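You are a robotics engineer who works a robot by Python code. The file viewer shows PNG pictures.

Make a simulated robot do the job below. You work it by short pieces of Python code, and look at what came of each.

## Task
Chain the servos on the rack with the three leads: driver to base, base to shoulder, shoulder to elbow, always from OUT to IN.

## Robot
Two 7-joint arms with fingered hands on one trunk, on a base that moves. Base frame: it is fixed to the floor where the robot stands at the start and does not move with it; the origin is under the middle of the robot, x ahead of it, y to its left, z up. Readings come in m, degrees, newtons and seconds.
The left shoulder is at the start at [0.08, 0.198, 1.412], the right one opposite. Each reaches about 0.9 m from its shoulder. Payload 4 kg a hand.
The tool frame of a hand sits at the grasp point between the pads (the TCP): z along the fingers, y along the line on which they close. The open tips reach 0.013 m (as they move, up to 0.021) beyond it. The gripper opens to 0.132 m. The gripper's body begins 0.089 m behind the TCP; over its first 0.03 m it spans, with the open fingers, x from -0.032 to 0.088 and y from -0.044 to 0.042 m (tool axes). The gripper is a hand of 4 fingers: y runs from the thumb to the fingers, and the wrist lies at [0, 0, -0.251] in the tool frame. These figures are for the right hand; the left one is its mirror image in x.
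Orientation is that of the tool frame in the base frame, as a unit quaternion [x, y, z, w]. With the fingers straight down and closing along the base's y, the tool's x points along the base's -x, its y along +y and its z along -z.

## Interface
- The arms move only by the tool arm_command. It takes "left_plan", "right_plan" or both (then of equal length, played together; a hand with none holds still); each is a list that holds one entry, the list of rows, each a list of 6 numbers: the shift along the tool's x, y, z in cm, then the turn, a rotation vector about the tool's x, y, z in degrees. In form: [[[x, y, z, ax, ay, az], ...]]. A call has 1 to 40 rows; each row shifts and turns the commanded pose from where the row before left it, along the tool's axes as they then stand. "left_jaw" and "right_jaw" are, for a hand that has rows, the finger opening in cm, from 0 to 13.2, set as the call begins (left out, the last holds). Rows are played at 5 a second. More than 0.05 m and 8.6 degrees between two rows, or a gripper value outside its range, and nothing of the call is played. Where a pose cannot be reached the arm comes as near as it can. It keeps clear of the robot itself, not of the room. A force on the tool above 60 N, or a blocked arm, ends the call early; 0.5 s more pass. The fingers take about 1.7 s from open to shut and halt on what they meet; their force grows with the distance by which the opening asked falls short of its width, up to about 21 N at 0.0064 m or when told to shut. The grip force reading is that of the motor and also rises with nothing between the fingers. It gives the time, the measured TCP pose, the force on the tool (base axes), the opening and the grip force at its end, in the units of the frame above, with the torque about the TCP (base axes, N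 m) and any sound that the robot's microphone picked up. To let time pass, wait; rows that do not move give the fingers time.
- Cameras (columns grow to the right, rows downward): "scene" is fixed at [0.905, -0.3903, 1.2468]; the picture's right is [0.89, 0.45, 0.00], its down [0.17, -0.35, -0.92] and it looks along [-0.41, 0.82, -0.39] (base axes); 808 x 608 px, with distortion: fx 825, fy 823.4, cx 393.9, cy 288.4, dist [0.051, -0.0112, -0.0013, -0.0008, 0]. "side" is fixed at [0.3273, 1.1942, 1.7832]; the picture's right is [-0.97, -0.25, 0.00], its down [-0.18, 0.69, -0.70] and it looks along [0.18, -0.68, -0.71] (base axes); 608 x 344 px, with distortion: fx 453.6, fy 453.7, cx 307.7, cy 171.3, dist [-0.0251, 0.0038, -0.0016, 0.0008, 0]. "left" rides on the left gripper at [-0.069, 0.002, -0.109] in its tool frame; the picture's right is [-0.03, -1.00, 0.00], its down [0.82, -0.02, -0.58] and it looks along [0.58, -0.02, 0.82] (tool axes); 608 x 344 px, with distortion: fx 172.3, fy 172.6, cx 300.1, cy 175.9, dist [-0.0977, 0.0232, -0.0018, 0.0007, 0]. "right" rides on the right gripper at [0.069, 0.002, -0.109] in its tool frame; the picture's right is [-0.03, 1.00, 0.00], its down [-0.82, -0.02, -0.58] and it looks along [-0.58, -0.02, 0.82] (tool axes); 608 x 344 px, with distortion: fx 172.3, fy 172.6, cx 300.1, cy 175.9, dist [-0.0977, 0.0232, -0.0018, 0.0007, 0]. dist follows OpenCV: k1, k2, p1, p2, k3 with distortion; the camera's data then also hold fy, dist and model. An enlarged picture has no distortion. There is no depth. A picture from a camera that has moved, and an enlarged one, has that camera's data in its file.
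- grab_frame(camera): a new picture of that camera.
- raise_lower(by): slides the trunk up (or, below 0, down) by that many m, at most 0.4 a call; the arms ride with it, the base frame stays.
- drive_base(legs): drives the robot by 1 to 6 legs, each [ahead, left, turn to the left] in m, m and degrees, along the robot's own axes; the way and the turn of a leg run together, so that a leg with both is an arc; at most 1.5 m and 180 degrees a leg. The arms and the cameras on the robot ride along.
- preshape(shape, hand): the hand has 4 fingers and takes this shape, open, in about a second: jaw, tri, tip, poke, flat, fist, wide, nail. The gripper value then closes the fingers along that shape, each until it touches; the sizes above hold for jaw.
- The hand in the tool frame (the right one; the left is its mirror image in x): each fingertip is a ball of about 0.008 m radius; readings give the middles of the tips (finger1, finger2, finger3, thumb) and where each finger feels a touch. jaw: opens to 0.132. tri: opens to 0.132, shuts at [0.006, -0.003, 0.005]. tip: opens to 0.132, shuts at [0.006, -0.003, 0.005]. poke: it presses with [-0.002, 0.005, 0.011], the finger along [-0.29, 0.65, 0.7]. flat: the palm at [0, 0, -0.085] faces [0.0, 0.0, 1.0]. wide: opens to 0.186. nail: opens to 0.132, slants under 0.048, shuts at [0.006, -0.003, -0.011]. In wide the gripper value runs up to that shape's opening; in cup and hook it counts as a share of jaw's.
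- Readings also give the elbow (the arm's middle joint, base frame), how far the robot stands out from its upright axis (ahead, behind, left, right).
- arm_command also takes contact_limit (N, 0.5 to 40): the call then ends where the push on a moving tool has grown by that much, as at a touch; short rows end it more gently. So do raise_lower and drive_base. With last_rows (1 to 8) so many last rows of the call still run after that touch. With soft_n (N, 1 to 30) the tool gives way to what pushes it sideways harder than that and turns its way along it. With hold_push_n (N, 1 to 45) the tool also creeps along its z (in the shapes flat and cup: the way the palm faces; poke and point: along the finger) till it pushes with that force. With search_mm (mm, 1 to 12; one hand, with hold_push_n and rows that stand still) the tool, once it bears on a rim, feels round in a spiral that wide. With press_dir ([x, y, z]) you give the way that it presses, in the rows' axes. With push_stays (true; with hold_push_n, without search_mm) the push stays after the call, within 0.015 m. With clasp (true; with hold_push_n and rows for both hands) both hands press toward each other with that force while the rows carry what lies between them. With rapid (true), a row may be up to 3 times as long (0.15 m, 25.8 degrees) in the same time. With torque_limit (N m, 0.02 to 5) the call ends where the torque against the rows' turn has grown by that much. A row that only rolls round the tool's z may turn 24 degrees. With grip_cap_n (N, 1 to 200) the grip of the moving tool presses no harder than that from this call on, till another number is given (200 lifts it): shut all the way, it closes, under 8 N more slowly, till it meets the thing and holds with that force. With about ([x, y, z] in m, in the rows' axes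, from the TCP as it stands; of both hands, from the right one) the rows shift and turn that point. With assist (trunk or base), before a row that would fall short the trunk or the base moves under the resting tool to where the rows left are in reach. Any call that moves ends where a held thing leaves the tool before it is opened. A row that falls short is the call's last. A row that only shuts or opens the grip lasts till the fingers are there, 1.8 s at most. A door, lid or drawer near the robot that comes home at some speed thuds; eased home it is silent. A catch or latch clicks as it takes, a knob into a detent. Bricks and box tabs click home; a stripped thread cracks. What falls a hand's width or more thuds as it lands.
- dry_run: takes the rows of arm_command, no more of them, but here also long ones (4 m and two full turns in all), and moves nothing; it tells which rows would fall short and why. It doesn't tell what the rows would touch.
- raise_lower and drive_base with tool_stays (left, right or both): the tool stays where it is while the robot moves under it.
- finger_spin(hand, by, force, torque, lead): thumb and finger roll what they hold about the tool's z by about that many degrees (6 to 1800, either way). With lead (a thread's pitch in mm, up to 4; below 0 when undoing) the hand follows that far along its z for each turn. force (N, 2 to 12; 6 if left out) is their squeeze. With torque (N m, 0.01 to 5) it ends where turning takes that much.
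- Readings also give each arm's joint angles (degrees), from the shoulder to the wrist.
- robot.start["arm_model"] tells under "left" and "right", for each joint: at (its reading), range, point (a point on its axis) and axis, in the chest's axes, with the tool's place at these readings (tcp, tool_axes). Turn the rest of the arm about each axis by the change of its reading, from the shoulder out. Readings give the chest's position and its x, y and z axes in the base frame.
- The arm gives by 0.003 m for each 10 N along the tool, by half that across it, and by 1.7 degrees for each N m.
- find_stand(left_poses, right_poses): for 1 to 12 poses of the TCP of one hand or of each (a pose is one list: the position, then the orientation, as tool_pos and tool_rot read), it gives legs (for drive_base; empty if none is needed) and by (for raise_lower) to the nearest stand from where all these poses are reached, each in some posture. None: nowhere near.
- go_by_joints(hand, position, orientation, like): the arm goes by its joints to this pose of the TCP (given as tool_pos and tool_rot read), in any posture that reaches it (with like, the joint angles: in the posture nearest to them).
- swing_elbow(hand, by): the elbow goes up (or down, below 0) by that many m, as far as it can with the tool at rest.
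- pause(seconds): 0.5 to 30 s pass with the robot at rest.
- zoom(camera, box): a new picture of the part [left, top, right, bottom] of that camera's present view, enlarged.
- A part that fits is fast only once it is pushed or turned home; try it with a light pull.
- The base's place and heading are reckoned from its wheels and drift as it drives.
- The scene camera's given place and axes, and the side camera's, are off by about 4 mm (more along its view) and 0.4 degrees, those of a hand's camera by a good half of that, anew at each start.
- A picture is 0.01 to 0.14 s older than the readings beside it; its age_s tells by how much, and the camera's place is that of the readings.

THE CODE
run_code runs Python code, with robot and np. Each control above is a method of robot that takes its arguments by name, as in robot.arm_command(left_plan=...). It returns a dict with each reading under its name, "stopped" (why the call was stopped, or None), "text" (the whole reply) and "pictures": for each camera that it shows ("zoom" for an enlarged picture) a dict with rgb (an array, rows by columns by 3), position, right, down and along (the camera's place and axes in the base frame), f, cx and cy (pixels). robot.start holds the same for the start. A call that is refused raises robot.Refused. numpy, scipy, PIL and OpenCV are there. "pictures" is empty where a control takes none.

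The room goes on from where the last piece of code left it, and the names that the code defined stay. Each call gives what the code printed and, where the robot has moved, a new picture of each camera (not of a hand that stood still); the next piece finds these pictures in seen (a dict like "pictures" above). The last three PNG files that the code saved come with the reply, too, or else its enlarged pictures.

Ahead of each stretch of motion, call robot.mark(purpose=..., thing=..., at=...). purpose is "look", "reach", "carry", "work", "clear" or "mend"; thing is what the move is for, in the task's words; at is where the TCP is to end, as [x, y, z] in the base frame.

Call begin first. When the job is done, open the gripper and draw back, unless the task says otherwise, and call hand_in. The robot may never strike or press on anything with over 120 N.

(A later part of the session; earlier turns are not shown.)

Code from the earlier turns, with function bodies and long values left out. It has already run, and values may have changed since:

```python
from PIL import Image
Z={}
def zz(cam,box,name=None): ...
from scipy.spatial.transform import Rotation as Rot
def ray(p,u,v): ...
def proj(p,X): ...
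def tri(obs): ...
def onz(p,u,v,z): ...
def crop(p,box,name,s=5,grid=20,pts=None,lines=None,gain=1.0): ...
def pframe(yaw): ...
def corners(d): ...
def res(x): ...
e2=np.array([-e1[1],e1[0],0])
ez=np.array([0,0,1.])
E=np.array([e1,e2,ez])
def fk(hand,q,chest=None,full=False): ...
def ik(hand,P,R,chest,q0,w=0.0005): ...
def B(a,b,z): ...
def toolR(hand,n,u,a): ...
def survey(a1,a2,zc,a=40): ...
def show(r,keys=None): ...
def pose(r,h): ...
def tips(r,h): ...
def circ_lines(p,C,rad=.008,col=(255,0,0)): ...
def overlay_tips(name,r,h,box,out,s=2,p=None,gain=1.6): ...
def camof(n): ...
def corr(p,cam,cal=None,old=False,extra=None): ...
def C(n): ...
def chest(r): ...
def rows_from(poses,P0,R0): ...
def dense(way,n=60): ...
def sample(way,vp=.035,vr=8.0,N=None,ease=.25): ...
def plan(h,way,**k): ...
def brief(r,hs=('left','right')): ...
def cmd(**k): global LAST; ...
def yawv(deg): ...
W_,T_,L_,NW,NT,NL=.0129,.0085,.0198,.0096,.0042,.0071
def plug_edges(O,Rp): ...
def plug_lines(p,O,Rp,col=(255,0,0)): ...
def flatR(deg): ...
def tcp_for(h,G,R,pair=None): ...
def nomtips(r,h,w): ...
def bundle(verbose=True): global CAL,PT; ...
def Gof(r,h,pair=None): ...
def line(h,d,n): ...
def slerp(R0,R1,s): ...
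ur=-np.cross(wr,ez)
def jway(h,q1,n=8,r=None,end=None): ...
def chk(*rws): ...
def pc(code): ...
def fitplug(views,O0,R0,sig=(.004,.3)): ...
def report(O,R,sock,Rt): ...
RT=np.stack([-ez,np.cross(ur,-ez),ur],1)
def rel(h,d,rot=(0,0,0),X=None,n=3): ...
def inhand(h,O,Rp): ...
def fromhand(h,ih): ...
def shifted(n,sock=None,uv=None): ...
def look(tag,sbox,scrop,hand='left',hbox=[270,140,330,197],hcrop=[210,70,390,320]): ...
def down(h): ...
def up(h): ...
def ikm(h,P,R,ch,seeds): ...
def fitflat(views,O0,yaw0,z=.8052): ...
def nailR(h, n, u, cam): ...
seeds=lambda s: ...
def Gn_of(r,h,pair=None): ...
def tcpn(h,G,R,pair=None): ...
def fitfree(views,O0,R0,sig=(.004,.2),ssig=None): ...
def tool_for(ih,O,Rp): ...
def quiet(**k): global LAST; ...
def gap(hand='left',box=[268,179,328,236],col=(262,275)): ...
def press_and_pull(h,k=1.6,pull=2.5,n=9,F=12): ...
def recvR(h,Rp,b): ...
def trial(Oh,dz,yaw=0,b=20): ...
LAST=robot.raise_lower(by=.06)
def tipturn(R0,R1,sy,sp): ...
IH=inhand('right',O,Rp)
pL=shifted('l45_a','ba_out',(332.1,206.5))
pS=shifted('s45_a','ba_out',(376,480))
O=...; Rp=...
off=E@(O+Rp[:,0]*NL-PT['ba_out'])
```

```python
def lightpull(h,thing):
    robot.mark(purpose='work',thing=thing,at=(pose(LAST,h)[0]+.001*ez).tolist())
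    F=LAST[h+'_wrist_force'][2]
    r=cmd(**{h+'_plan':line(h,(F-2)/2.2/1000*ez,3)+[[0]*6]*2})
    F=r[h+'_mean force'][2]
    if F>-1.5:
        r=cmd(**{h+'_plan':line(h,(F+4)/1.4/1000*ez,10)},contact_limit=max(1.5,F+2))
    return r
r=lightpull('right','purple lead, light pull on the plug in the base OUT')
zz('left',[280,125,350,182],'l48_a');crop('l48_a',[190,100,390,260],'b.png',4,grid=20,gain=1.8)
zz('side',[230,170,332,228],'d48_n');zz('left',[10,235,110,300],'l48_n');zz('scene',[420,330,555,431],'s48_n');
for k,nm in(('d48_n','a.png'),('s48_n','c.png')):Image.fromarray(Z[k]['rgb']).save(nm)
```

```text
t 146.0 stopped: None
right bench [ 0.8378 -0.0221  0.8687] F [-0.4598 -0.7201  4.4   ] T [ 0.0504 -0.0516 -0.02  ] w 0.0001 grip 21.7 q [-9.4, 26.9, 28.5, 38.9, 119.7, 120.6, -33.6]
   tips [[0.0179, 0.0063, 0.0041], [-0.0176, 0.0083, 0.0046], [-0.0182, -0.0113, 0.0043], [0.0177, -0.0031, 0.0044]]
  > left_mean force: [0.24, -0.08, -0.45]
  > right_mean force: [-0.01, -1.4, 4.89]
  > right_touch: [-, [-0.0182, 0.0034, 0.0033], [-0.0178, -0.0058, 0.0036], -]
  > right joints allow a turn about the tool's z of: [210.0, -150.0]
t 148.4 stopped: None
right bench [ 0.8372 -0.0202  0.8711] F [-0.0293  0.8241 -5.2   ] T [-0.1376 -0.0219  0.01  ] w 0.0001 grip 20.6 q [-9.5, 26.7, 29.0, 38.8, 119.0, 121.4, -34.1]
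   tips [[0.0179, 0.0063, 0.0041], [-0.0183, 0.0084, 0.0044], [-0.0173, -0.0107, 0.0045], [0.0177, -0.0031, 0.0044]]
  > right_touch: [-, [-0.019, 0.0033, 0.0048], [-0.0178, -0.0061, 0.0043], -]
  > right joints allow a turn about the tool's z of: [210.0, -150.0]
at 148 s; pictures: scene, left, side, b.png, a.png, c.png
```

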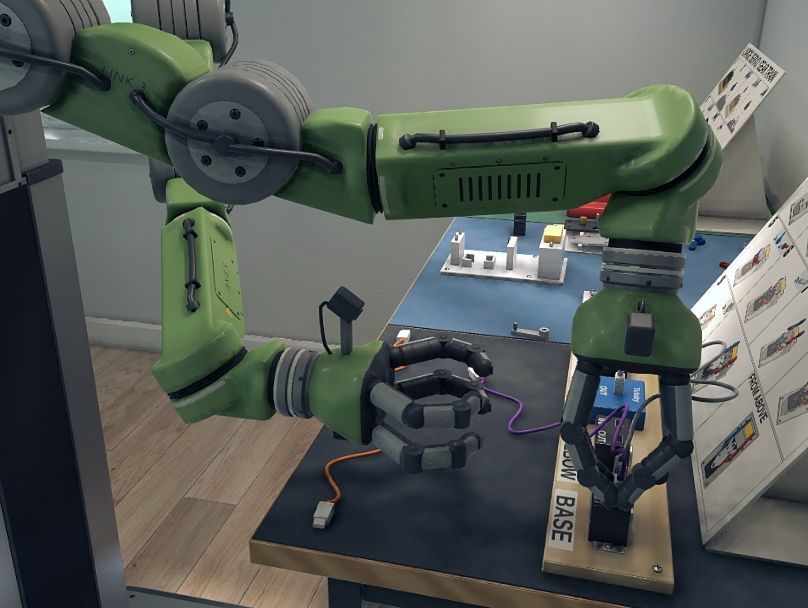

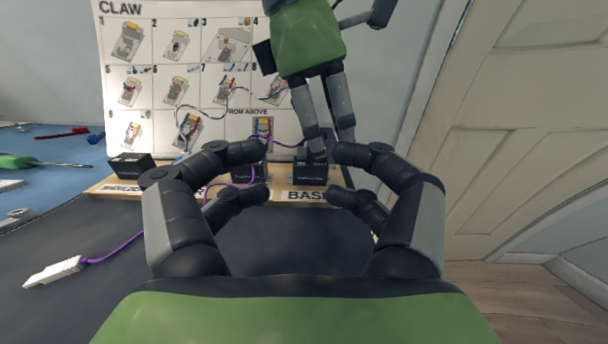

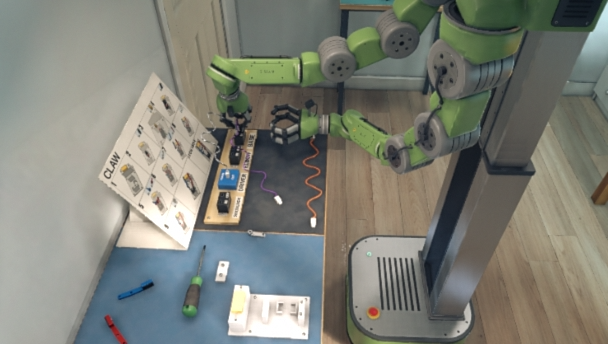

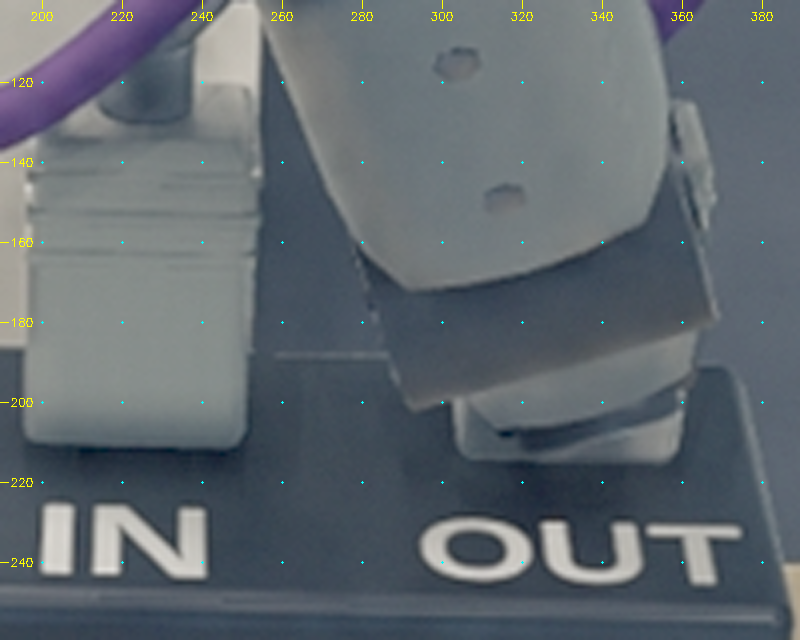

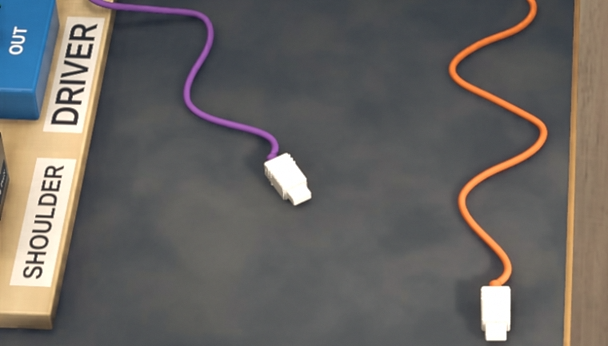

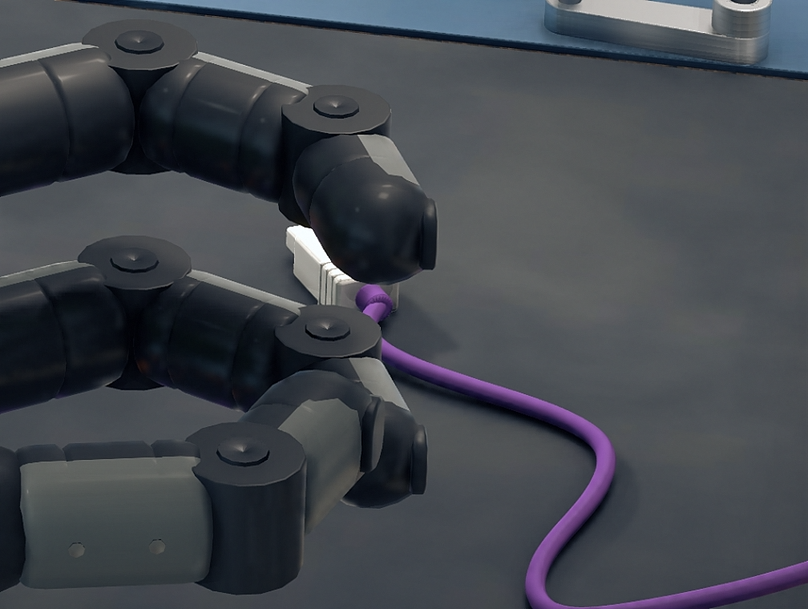

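```python
crop('d48_n',[250,140,330,215],'a.png',8,grid=10);Image.fromarray(Z['l48_n']['rgb']).save('b.png');crop('d48_n',[460,270,530,345],'c.png',8,grid=10)
A_,B_=E@onz(C('d48_n'),279,158,.809),E@onz(C('d48_n'),302,199,.807);print(A_,B_,np.degrees(np.arctan2(*(B_-A_)[[1,0]])))
ch=chest(LAST)
for h in('left','right'):
    print(h,'pick purple',ikm(h,B(.70,.23,.80),nailR(h,yawv(118),ez,-1),ch,[[-20,10,30,60,130,130,-100],[-20,10,30,60,130,130,100]]))
    print(h,'ins sh_in',ikm(h,PT['sh_in']+B(.008,0,.034),nailR(h,-ez,ur,-1),ch,[[-30,10,20,50,60,50,0]]))
    print(h,'pick orange far',ikm(h,B(.586,.345,.80),nailR(h,yawv(90),ez,-1),ch,[[-20,10,30,60,130,130,-100],[-20,10,30,60,130,130,100]]))
    print(h,'ins el_in',ikm(h,PT['el_in']+B(.008,0,.034),nailR(h,-ez,ur,-1),ch,[[-30,10,20,50,60,50,0]]))
for b in(12,20):
  for nm,G in(('take',B(.762,.29,.933)),('ins',PT['sh_out']+.015*ez)):
    R=recvR('left',RT,b);print(b,nm,'cam -e2',ikm('left',tcp_for('left',G,R),R,ch,[[-10,10,30,60,140,130,130]]))
    R2=R@np.diag([-1,-1,1]);print(b,nm,'cam +e2',ikm('left',tcp_for('left',G,R2,-.018),R2,ch,[[-10,10,30,60,140,130,-30]]))
```

```text
[0.6931 0.2383 0.809 ] [0.68   0.2619 0.807 ] 118.94932047921922
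left pick purple [(np.float64(0.0), [-19, -7, 47, 55, 142, 116, -172]), (np.float64(0.099), [-18, 22, -12, 93, 132, 134, 172])]
left ins sh_in [(np.float64(0.0), [-13, -12, 20, 64, 28, 25, 51])]
left pick orange far [(np.float64(0.342), [-18, -66, 95, 48, 141, 84, -172]), (np.float64(0.0), [-4, -26, 32, 96, 135, 128, 138])]
left ins el_in [(np.float64(0.0), [-41, 8, 15, 46, 53, 53, 18])]
right pick purple [(np.float64(0.0), [-33, 14, 23, 59, 141, 117, -34]), (np.float64(0.0), [-33, 13, 25, 57, 141, 117, -34])]
right ins sh_in [(np.float64(0.0), [-48, 26, 4, 30, 50, 64, 19])]
right pick orange far [(np.float64(0.0), [-53, 13, 22, 60, 140, 118, 13]), (np.float64(0.0), [-53, 12, 25, 59, 141, 117, 14])]
right ins el_in [(np.float64(0.0), [-25, -8, 20, 60, 47, 37, 28])]
12 take cam -e2 [(np.float64(0.0), [-5, 11, 34, 73, 126, 156, 123])]
12 take cam +e2 [(np.float64(0.0), [-5, 10, 35, 72, 127, 156, -57])]
12 ins cam -e2 [(np.float64(0.0), [-6, 30, 20, 49, 151, 120, 147])]
12 ins cam +e2 [(np.float64(0.0), [-6, 30, 20, 49, 151, 120, -33])]
20 take cam -e2 [(np.float64(0.0), [-1, 11, 33, 73, 137, 154, 125])]
20 take cam +e2 [(np.float64(0.0), [-1, 10, 34, 73, 138, 153, -55])]
20 ins cam -e2 [(np.float64(0.0), [-3, 29, 19, 49, 160, 119, 144])]
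20 ins cam +e2 [(np.float64(0.0), [-3, 29, 20, 49, 160, 119, -36])]
at 148 s; pictures: a.png, b.png, c.png
```

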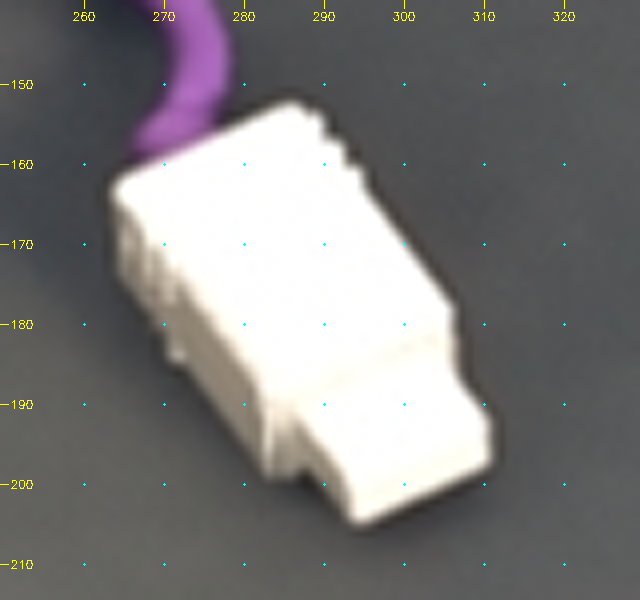

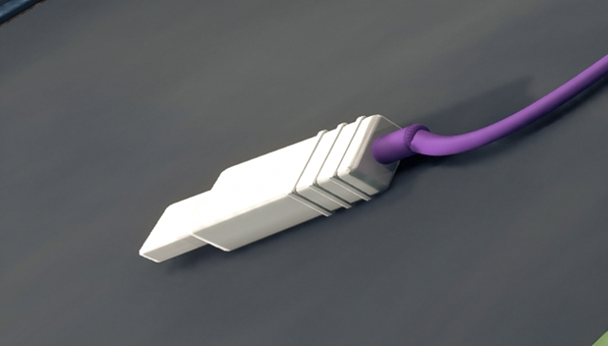

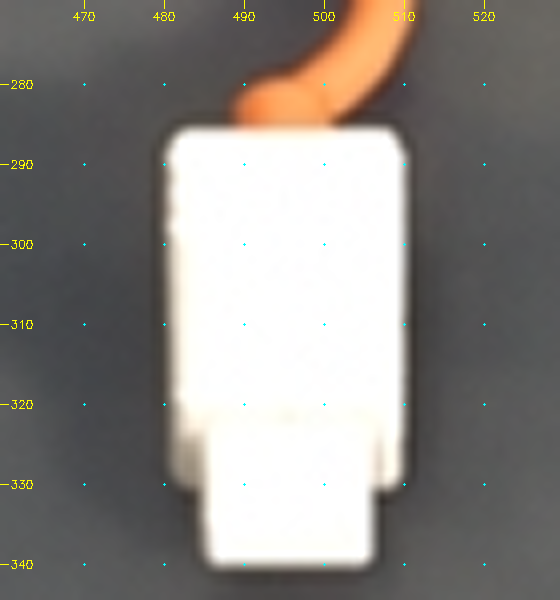

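```python
O,Rp,Sh=fitflat([(C('d48_n'),[('r++',287,151.5),('r-+',263,161.5),('f++',306.5,178),('f--',282.5,200),('t++',311,192),('t+-',311,197.5),('t--',293.5,205.5)]),
  (C('l48_n'),[('t++',139,253),('t+-',159,263),('t-+',168,205),('f++',191,232),('f+-',231,252),('f-+',222,171),('r++',346,173),('r+-',388,190),('r-+',378,114)])],(.683,.256),119)
Opf,Rpf=O,Rp
Rg=Rot.from_rotvec(Rp[:,1]*np.radians(1.0)).as_matrix()@nailR('right',Rp[:,0],ez,-1);print('z in plug frame',Rp.T@Rg[:,2])
Gt=O+Rp[:,0]*-.0145;Gt[2]=.809;Pg=tcpn('right',Gt,Rg)
Rwl=Rot.from_rotvec(e2*np.radians(-18)).as_matrix()@recvR('left',RT,5);Pwl=B(.66,.60,.99)
qw,e=ik('left',Pwl,Rwl,chest(LAST),np.array([25,10,20,100,110,140,90.]));print(qw,e)
wayL=jway('left',qw,end=(Pwl,Rwl))
for p_,r_ in wayL:print(E@p_,E@r_[:,2])
Q0,S0=pose(LAST,'right')
Qm=B(.765,.07,.975);Sm=slerp(S0,Rg,.5)
wayR=[(Q0+.035*ez,S0),(B(.81,-.005,.955),S0),(Qm,Sm)]
rowsL=plan('left',wayL,N=24);rowsR=[[0]*6]*8+plan('right',wayR,N=16);chk(rowsL,rowsR)
print(robot.dry_run(left_plan=[rowsL],right_plan=[rowsR])['text'])
```

```text
rms 2.07 O [0.6844 0.2565 0.8044] yaw 123.8 shifts mm [[-0.4, -1.6, 1.4], [0.4, 1.6, -3.0]]
z in plug frame [-0.0175 -0.     -0.9998]
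[ 42.1988  -3.7215  43.0948  89.9014 123.7852 164.      72.2242] 1.0752870164944549e-06
[0.7918 0.1613 0.9127] [ 0.9037  0.4143 -0.1079]
[0.8042 0.2916 0.9105] [ 0.6664  0.6915 -0.279 ]
[0.7846 0.3962 0.9011] [ 0.3765  0.7905 -0.4832]
[0.7515 0.4698 0.8926] [ 0.1284  0.7166 -0.6856]
[0.7197 0.5173 0.8929] [-0.0083  0.5216 -0.8532]
[0.6958 0.5493 0.9078] [-0.0075  0.2802 -0.9599]
[0.6781 0.5753 0.9403] [ 0.1134  0.0625 -0.9916]
[0.66 0.6  0.99] [ 0.3075 -0.0872 -0.9476]
24 rows; max 5.04 11.67
24 rows; max 1.33 3.04
every row is in reach
left fingertips at the last pose, as now bent (base frame): [[0.546, 0.712, 1.011], [0.539, 0.747, 1.008], [0.485, 0.736, 0.99], [0.492, 0.7, 0.993]]
right fingertips at the last pose, as now bent (base frame): [[0.737, 0.207, 0.977], [0.718, 0.237, 0.969], [0.734, 0.246, 0.969], [0.745, 0.212, 0.976]]
at 148 s; pictures: scene, side
```

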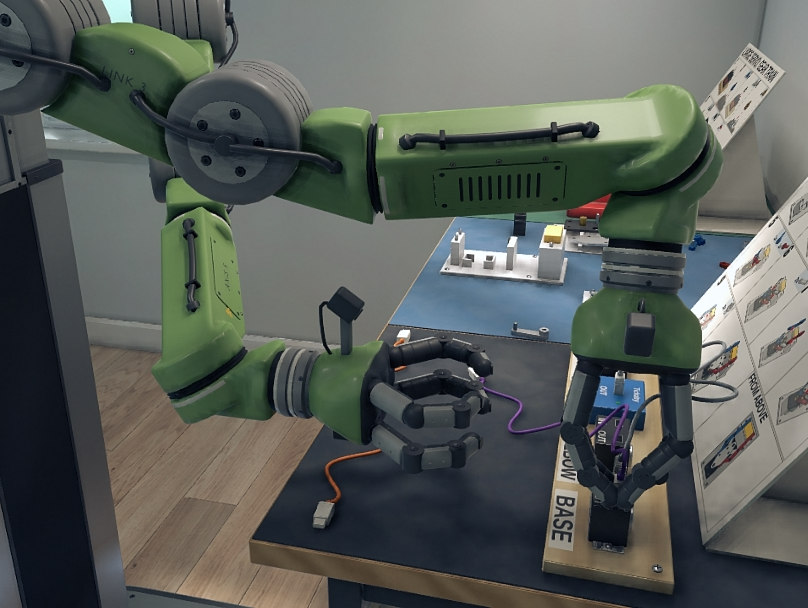

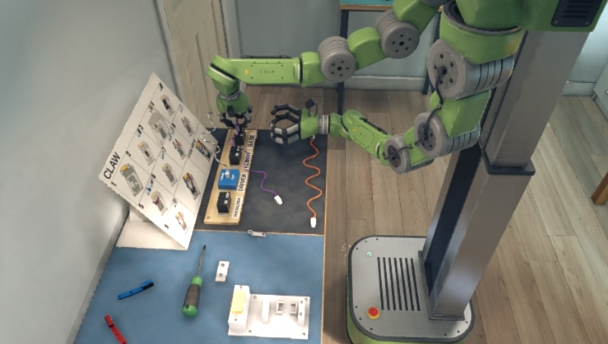

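```python
Pwl=B(.68,.57,.99);P0,R0=pose(LAST,'left')
best=None
for nm,Rs in(('slerp',[slerp(R0,Rwl,s_) for s_ in(.15,.45,.8)]),):
    wayL=[(B(.715,.13,.93),Rs[0]),(B(.71,.31,.96),Rs[1]),(B(.695,.47,.98),Rs[2]),(Pwl,Rwl)]
    rowsL=plan('left',wayL,N=20)+[[0]*6]*2;rowsR=[[0]*6]*8+plan('right',wayR,N=14);chk(rowsL,rowsR)
    d=robot.dry_run(left_plan=[rowsL],right_plan=[rowsR]);print(d['text'])
q=np.array(LAST['left_joint angles'])
for p_,r_ in sample([(P0,R0)]+wayL,N=10):
    q,e=ik('left',p_,r_,chest(LAST),q);print(np.round(q),round(e,3))
```

```text
22 rows; max 3.1 7.07
22 rows; max 1.55 3.54
left hand would fall short: row 9, 10, 11, 12, 13, 14, 15, 16, 17, 18, 19, 20 (row 9: joint 2, 5 at its end (1 is at the shoulder); short by 0.023 m and 4.0 degrees; another posture of the arm reaches the last pose; with assist the robot looks for a place from which the rows are in reach)
left fingertips at the last pose, as now bent (base frame): [[0.571, 0.686, 1.011], [0.565, 0.722, 1.008], [0.511, 0.71, 0.99], [0.517, 0.675, 0.993]]
right fingertips at the last pose, as now bent (base frame): [[0.737, 0.207, 0.977], [0.718, 0.237, 0.969], [0.734, 0.246, 0.969], [0.745, 0.212, 0.976]]
[-61.  -5.  21.  60.  65.  70.  -8.] 0.0
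[-56. -20.  27.  76.  76.  59. -19.] 0.0
[-44. -35.  31.  93.  99.  40. -40.] 0.0
[ -23.  -44.   33.  105.  155.   28. -100.] 0.0
[ -10.  -18.  -12.  140.  164.   58. -137.] 0.151
[   6.   -9.  -12.  144.  164.   91. -172.] 0.214
[  10.  -66.   83.   87.  164.   72. -172.] 0.411
[  10.  -66.   90.   79.  147.   75. -172.] 0.659
[  11.  -66.   95.   71.  136.   72. -172.] 0.822
[  12.  -66.   95.   69.  131.   69. -172.] 0.889
at 148 s; pictures: scene, side
```

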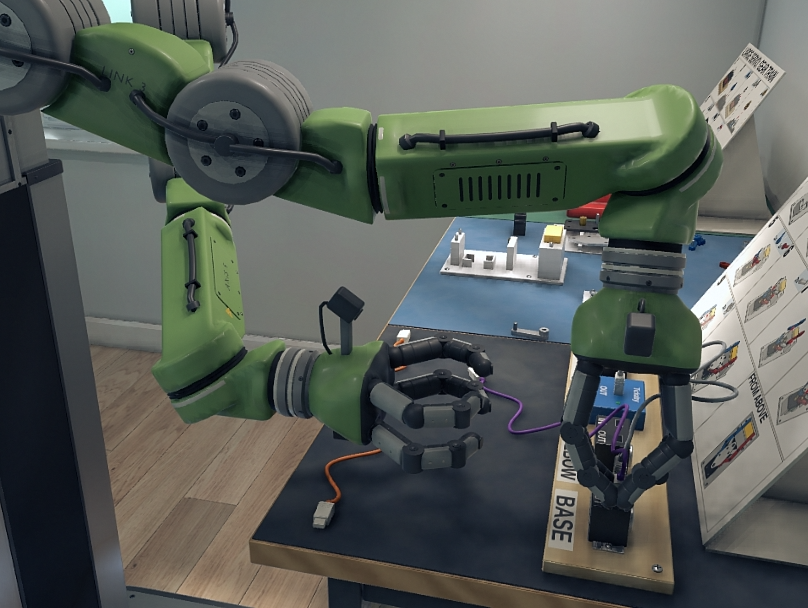

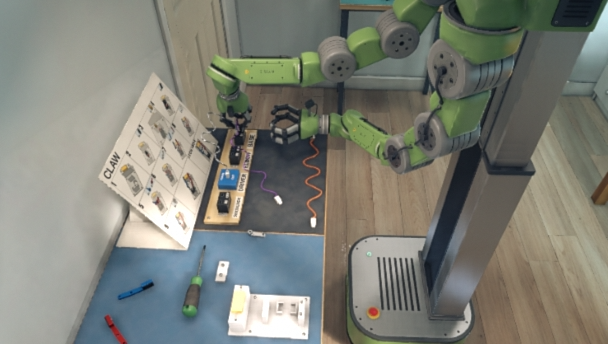

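```python
qw,e=ik('left',Pwl,Rwl,chest(LAST),np.array([25,10,20,100,110,140,90.]));print(qw,e)
jw=jway('left',qw,end=(Pwl,Rwl))
pos=[B(.725,.11,.92),B(.72,.20,.94),B(.715,.29,.95),B(.705,.37,.955),B(.695,.44,.96),B(.69,.495,.965),B(.685,.54,.975),Pwl]
wayL=[(p_,w_[1]) for p_,w_ in zip(pos,jw)]
rowsL=plan('left',wayL,N=33);rowsR=[[0]*6]*15+plan('right',wayR,N=14)+[[0]*6]*4;chk(rowsL,rowsR)
d=robot.dry_run(left_plan=[rowsL],right_plan=[rowsR]);print(d['text'])
q=np.array(LAST['left_joint angles'])
for p_,r_ in sample([(P0,R0)]+wayL,N=10):
    q,e=ik('left',p_,r_,chest(LAST),q);print(np.round(q),round(e,3),E@(p_-.251*r_[:,2]))
```

```text
[ 36.7992  -2.1611  39.1247  93.6165 122.6425 163.991   77.1524] 5.102839235800159e-07
33 rows; max 2.22 8.27
33 rows; max 1.55 3.54
left hand would fall short: row 11, 12, 13, 14, 15, 16, 17, 18, 19, 20, 21, 22, 23, 24, 27, 28 (row 11: the arm would meet the other arm; short by 0.016 m and 6.0 degrees; another posture of the arm reaches the last pose; with assist the robot looks for a place from which the rows are in reach)
right hand would fall short: row 27 (row 27: the arm would meet the other arm; short by 0.006 m and 1.0 degrees; another posture of the arm reaches the last pose; with assist the robot looks for a place from which the rows are in reach)
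left fingertips at the last pose, as now bent (base frame): [[0.571, 0.686, 1.011], [0.565, 0.721, 1.009], [0.511, 0.71, 0.99], [0.517, 0.675, 0.993]]
right fingertips at the last pose, as now bent (base frame): [[0.737, 0.207, 0.977], [0.718, 0.237, 0.969], [0.734, 0.246, 0.969], [0.745, 0.212, 0.976]]
[-63.   4.  18.  52.  61.  85.  -0.] 0.0 [0.4812 0.0141 0.91  ]
[-62.   3.  21.  57.  64. 101.   1.] 0.0 [0.4964 0.0088 0.9455]
[-55.   1.  25.  65.  64. 120.   5.] 0.0 [0.5416 0.026  1.0012]
[-44.  -1.  29.  73.  64. 135.   9.] 0.0 [0.6004 0.0792 1.0573]
[-30.  -3.  32.  81.  65. 147.  14.] 0.0 [0.6515 0.1628 1.1108]
[-14.  -4.  35.  88.  67. 161.  18.] 0.0 [0.6822 0.2705 1.1592]
[  3.  -8.  47.  84.  81. 164.  33.] 0.0 [0.6881 0.3861 1.1963]
[ 20.  -8.  50.  83. 100. 164.  53.] 0.0 [0.6628 0.4977 1.2198]
[ 32.  -5.  45.  89. 115. 164.  69.] 0.0 [0.6246 0.5667 1.2274]
[ 37.  -2.  39.  94. 123. 164.  77.] 0.0 [0.6028 0.5919 1.2278]
at 148 s; pictures: scene, side
```

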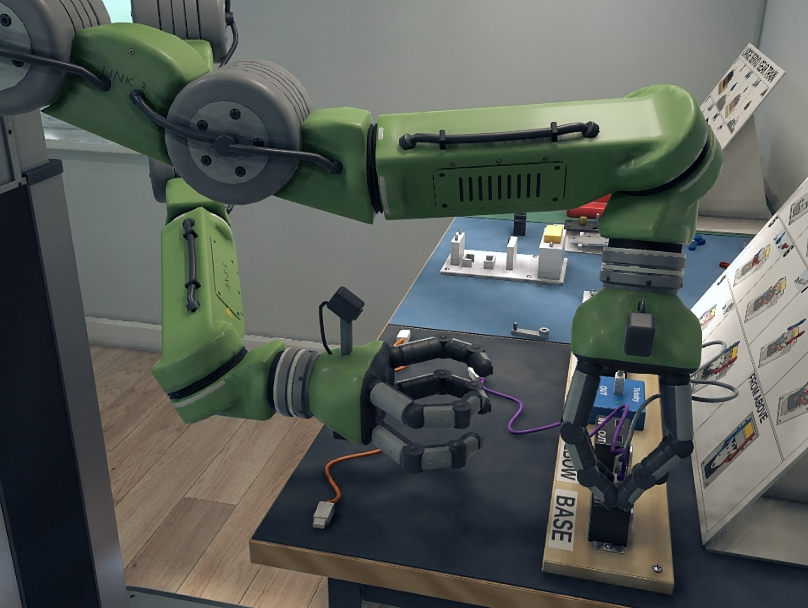

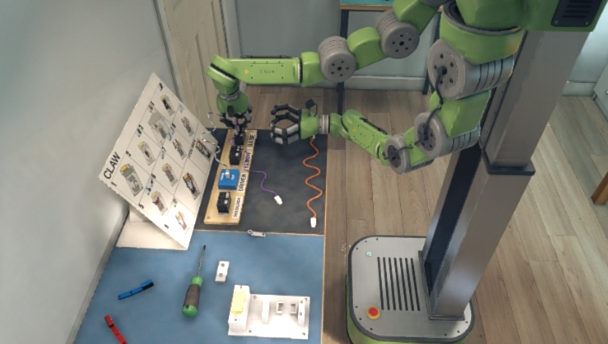

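```python
Rwl=Rot.from_rotvec(e2*np.radians(-24)).as_matrix()@recvR('left',RT,0);Pwl=B(.71,.60,.975)
qw,e=ik('left',Pwl,Rwl,chest(LAST),np.array([25,10,20,100,110,140,90.]));print(qw,e)
jw=jway('left',qw,end=(Pwl,Rwl))
pos=[B(.735,.18,.915),B(.735,.32,.925),B(.725,.43,.93),B(.715,.505,.935),B(.71,.55,.94),B(.708,.575,.948),B(.708,.59,.96),Pwl]
wayL=[(p_,w_[1]) for p_,w_ in zip(pos,jw)]
rowsL=plan('left',wayL,N=32);rowsR=[[0]*6]*16+plan('right',wayR,N=13)+[[0]*6]*3;chk(rowsL,rowsR)
d=robot.dry_run(left_plan=[rowsL],right_plan=[rowsR]);print(d['text'])
```

```text
[ 37.292    0.2434  32.9531  94.0408 143.531  136.8442  97.5324] 1.7400356586501178e-05
32 rows; max 3.78 8.64
32 rows; max 1.69 3.86
every row is in reach
left fingertips at the last pose, as now bent (base frame): [[0.593, 0.72, 0.997], [0.585, 0.756, 0.998], [0.534, 0.745, 0.974], [0.541, 0.709, 0.974]]
right fingertips at the last pose, as now bent (base frame): [[0.737, 0.207, 0.977], [0.718, 0.237, 0.969], [0.734, 0.246, 0.969], [0.745, 0.212, 0.977]]
at 148 s; pictures: scene, side
```

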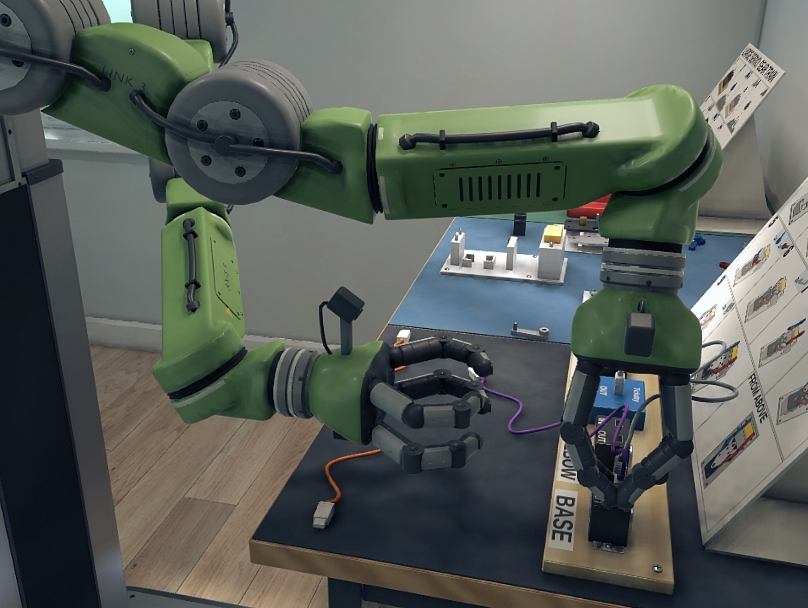

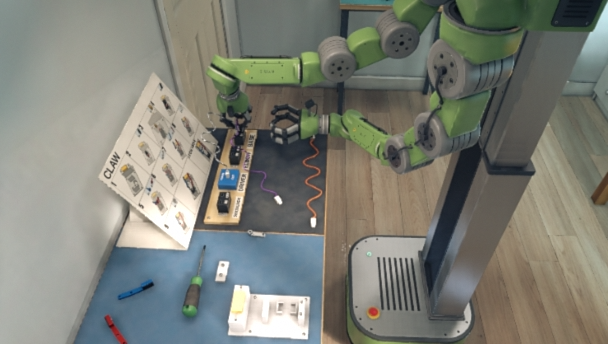

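```python
rowsL=plan('left',wayL,N=33);rowsR=line('right',-.002*ez,1)+[[0]*6]*15+plan('right',[(p_+.002*ez,r_) for p_,r_ in wayR],N=14)+[[0]*6]*3;chk(rowsL,rowsR)
robot.mark(purpose='clear',thing='purple lead, plug in the base OUT',at=Qm.tolist())
r=cmd(left_plan=rowsL,right_plan=rowsR,right_jaw=2.4);S49=LAST
zz('scene',[555,420,690,521],'s49_a');zz('scene',[410,330,545,431],'s49_n')
crop('s49_n',[310,200,490,350],'b.png',5,gain=1.2);Image.fromarray(Z['s49_a']['rgb']).save('a.png')
```

```text
33 rows; max 3.66 8.36
33 rows; max 1.57 3.58
t 156.0 stopped: None
left bench [0.7085 0.5984 0.9742] F [ 0.1125 -0.4328  0.6   ] T [-0.0175  0.0139 -0.02  ] w 0.0412 grip 0.1 q [37.1, 1.9, 28.6, 98.4, 141.6, 139.4, 96.0]
   tips [[-0.0184, 0.0296, -0.0107], [0.0186, 0.029, -0.0112], [0.0176, -0.0288, -0.0114], [-0.0175, -0.0287, -0.0111]]
right bench [0.7646 0.0698 0.9782] F [ 0.2311 -0.3558 -0.5   ] T [ 0.0154 -0.0237  0.01  ] w 0.0244 grip 0.0 q [-17.3, 2.7, 66.8, 43.0, 107.2, 149.7, -65.5]
   tips [[0.0177, 0.0201, 0.0057], [-0.0178, 0.02, 0.0046], [-0.0178, -0.0213, 0.0048], [0.0175, -0.0199, 0.0048]]
  > left joints allow a turn about the tool's z of: [280.0, -80.0]
  > right joints allow a turn about the tool's z of: [250.0, -120.0]
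at 156 s; pictures: scene, right, left, side, b.png, a.png
```

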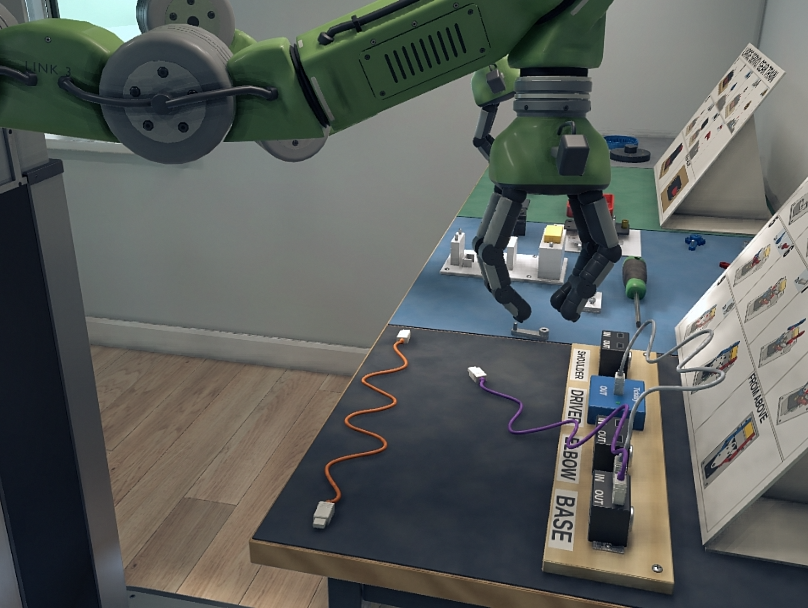

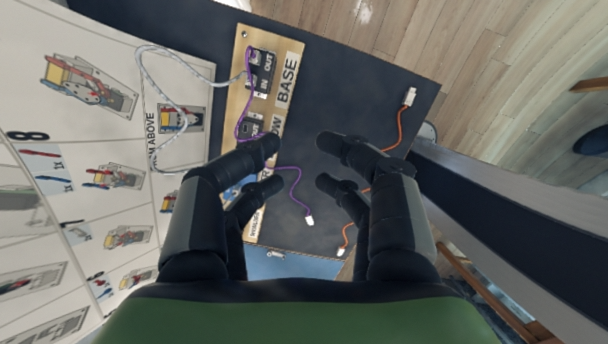

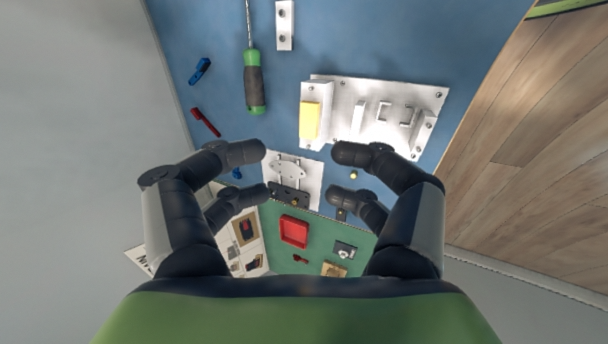

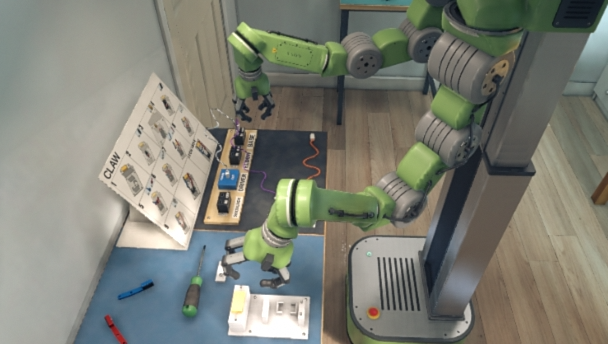

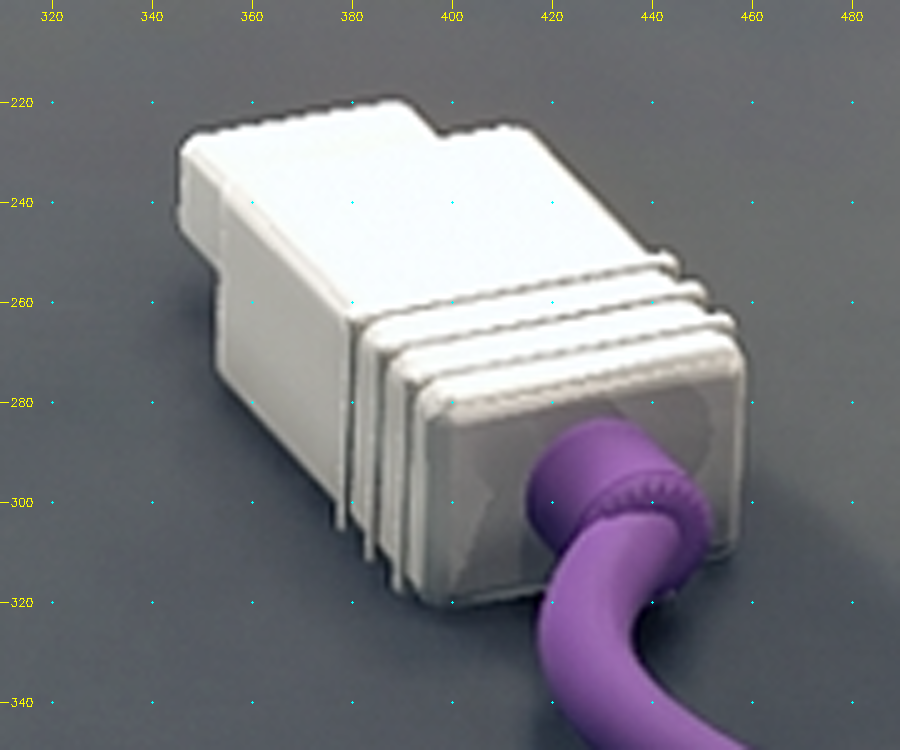

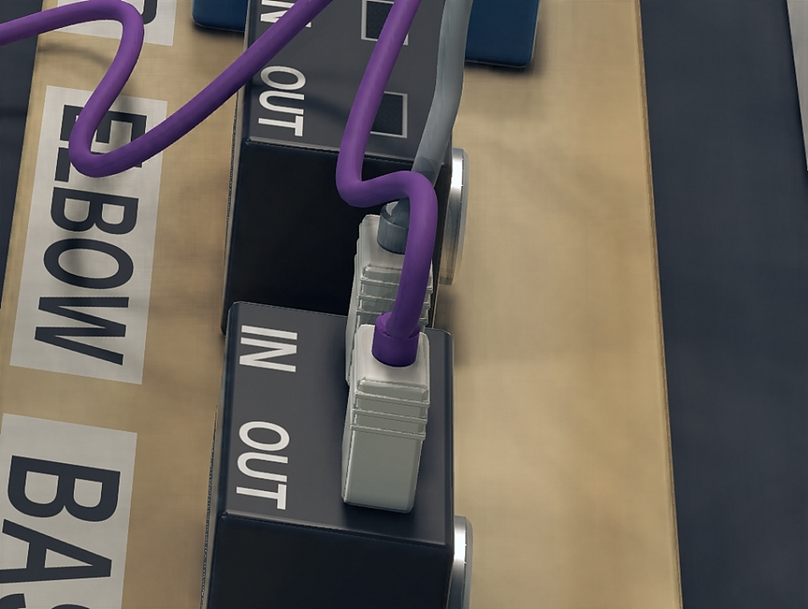

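```python
print(Opf,E@Opf,Rpf,Rg,E@Pg)
brief(LAST)
```

```text
[0.6162 0.3932 0.8044] [0.6844 0.2565 0.8044] [[-0.7173 -0.6968  0.    ]
 [ 0.6968 -0.7173  0.    ]
 [ 0.      0.      1.    ]] [[ 0.7172 -0.6968  0.0125]
 [-0.6967 -0.7173 -0.0122]
 [ 0.0175 -0.     -0.9998]] [0.7027 0.2294 0.7978]
t 156.0 stopped: None
left bench [0.7085 0.5984 0.9742] F [ 0.1125 -0.4328  0.6   ] T [-0.0175  0.0139 -0.02  ] w 0.0412 grip 0.1 q [37.1, 1.9, 28.6, 98.4, 141.6, 139.4, 96.0]
   tips [[-0.0184, 0.0296, -0.0107], [0.0186, 0.029, -0.0112], [0.0176, -0.0288, -0.0114], [-0.0175, -0.0287, -0.0111]]
right bench [0.7646 0.0698 0.9782] F [ 0.2311 -0.3558 -0.5   ] T [ 0.0154 -0.0237  0.01  ] w 0.0244 grip 0.0 q [-17.3, 2.7, 66.8, 43.0, 107.2, 149.7, -65.5]
   tips [[0.0177, 0.0201, 0.0057], [-0.0178, 0.02, 0.0046], [-0.0178, -0.0213, 0.0048], [0.0175, -0.0199, 0.0048]]
  > left joints allow a turn about the tool's z of: [280.0, -80.0]
  > right joints allow a turn about the tool's z of: [250.0, -120.0]
at 156 s; pictures: none, as the robot has not moved
```

```python
from PIL import Image
ps=robot.grab_frame(camera='scene')['pictures']['scene'];Image.fromarray(ps['rgb']).resize((1212,912),Image.LANCZOS).save('sc.png')
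pd_=robot.grab_frame(camera='side')['pictures']['side'];Image.fromarray(pd_['rgb']).resize((1216,688),Image.LANCZOS).save('sd.png')
pr=robot.grab_frame(camera='right')['pictures']['right'];Image.fromarray(pr['rgb']).resize((1216,688),Image.LANCZOS).save('rr.png')
```

```text
at 156 s; pictures: sc.png, sd.png, rr.png
```

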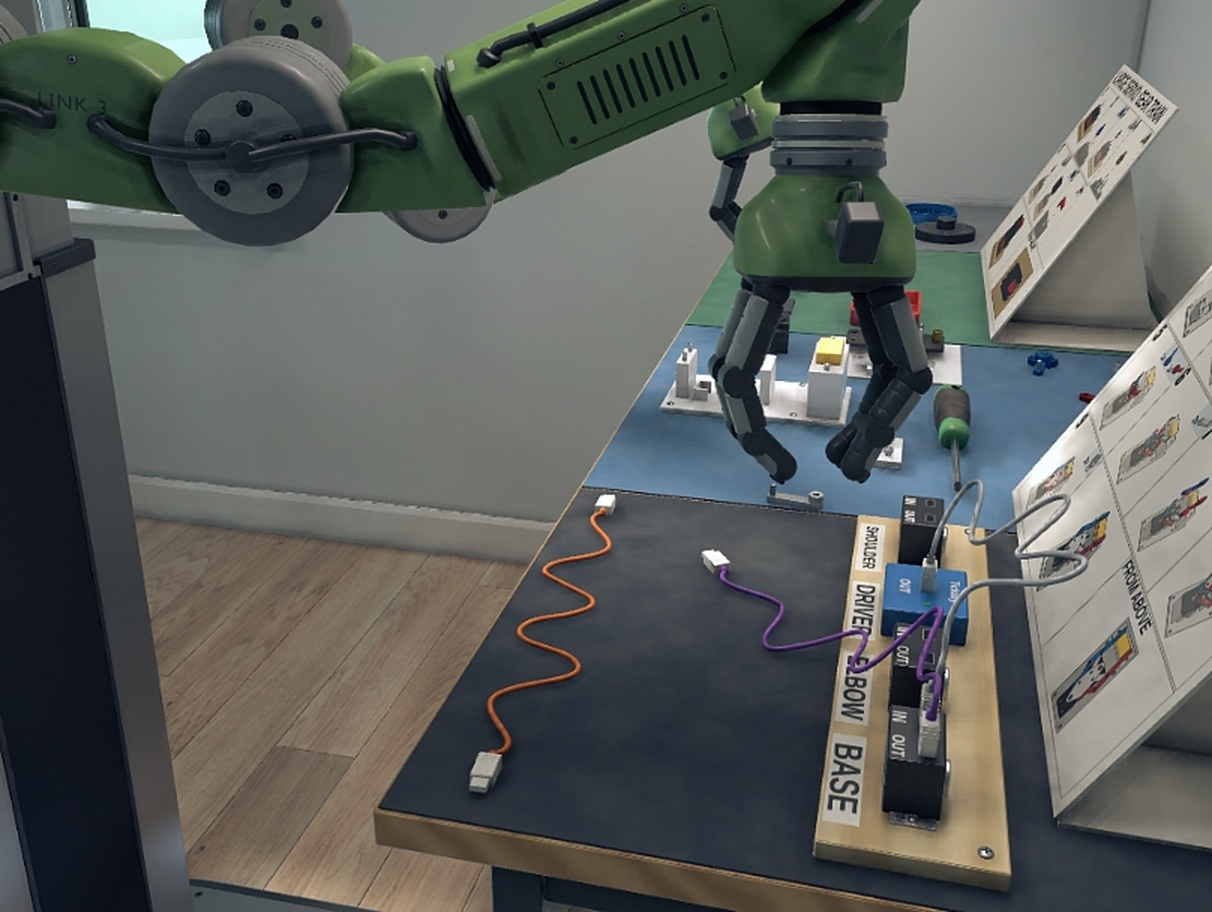

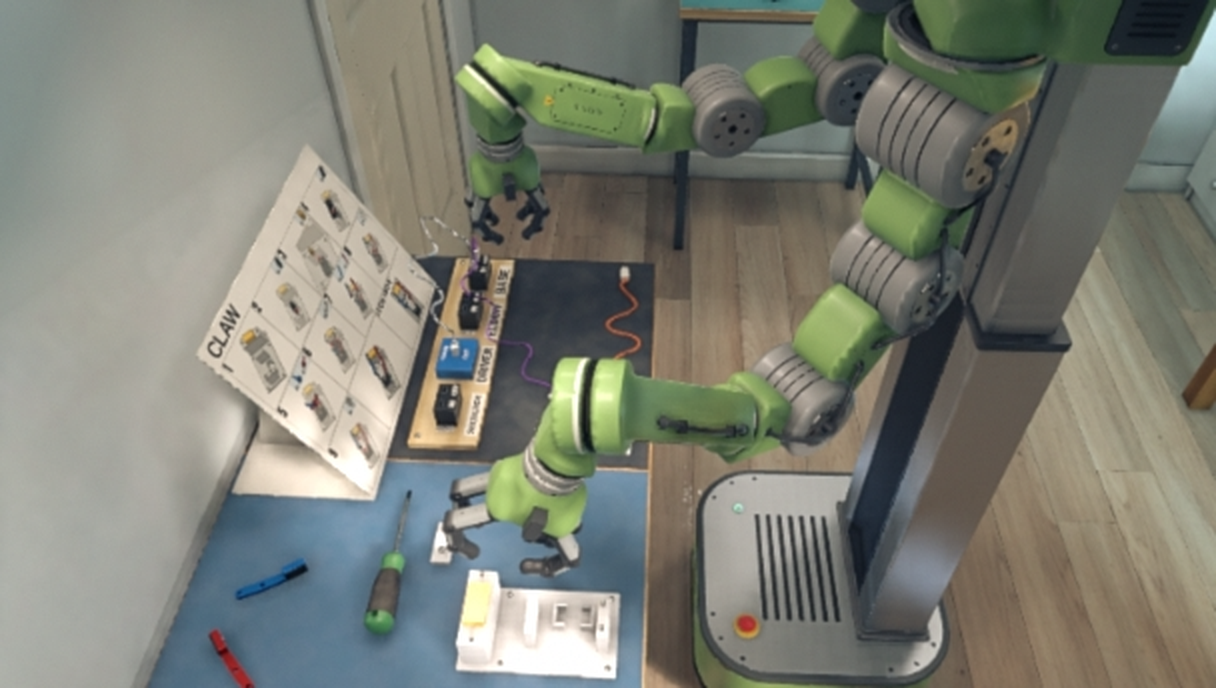

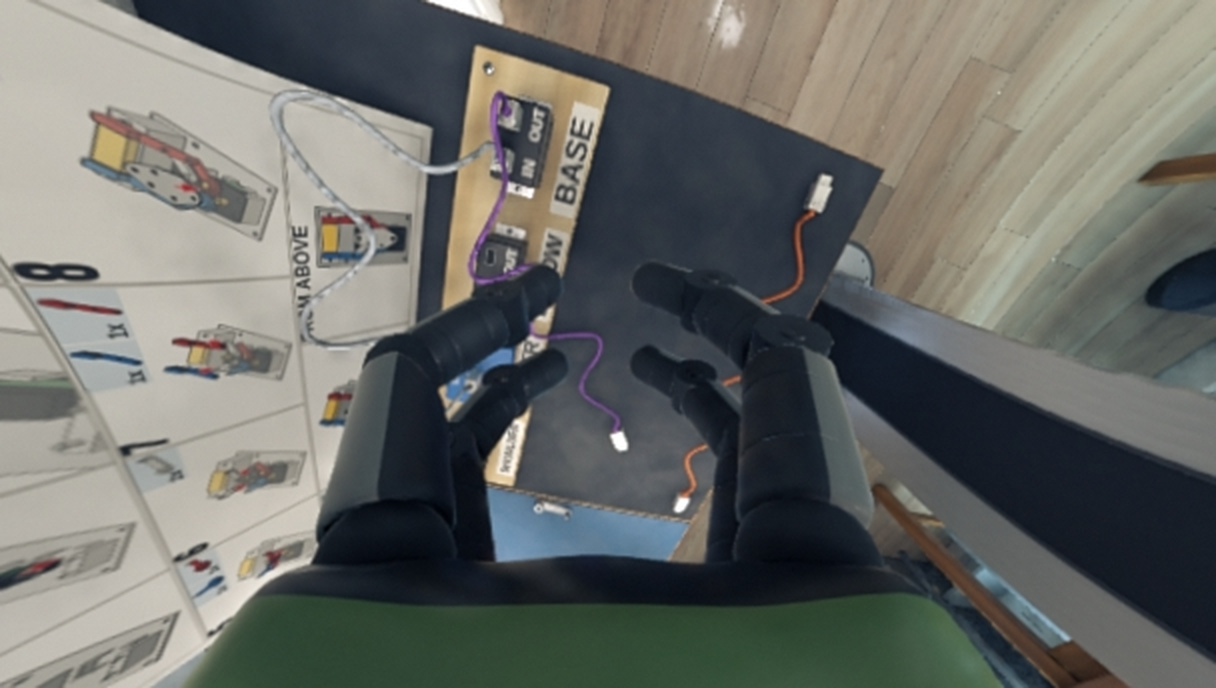

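```python
zz('scene',[450,352,504,393],'s50_p');zz('right',[282,203,338,235],'r50_p')
print(Z['s50_p']['rgb'].shape,Z['r50_p']['rgb'].shape,Z['s50_p']['f'],Z['r50_p']['f'])
a=crop('s50_p',[0,0,808,608],'a.png',s=1,grid=50,lines=plug_lines(C('s50_p'),Opf,Rpf))
a=crop('r50_p',[0,0,808,608],'b.png',s=2,grid=50,lines=plug_lines(C('r50_p'),Opf,Rpf))
```

```text
(609, 808, 3) (346, 608, 3) 12231.4 1809.6
at 156 s; pictures: a.png, b.png
```

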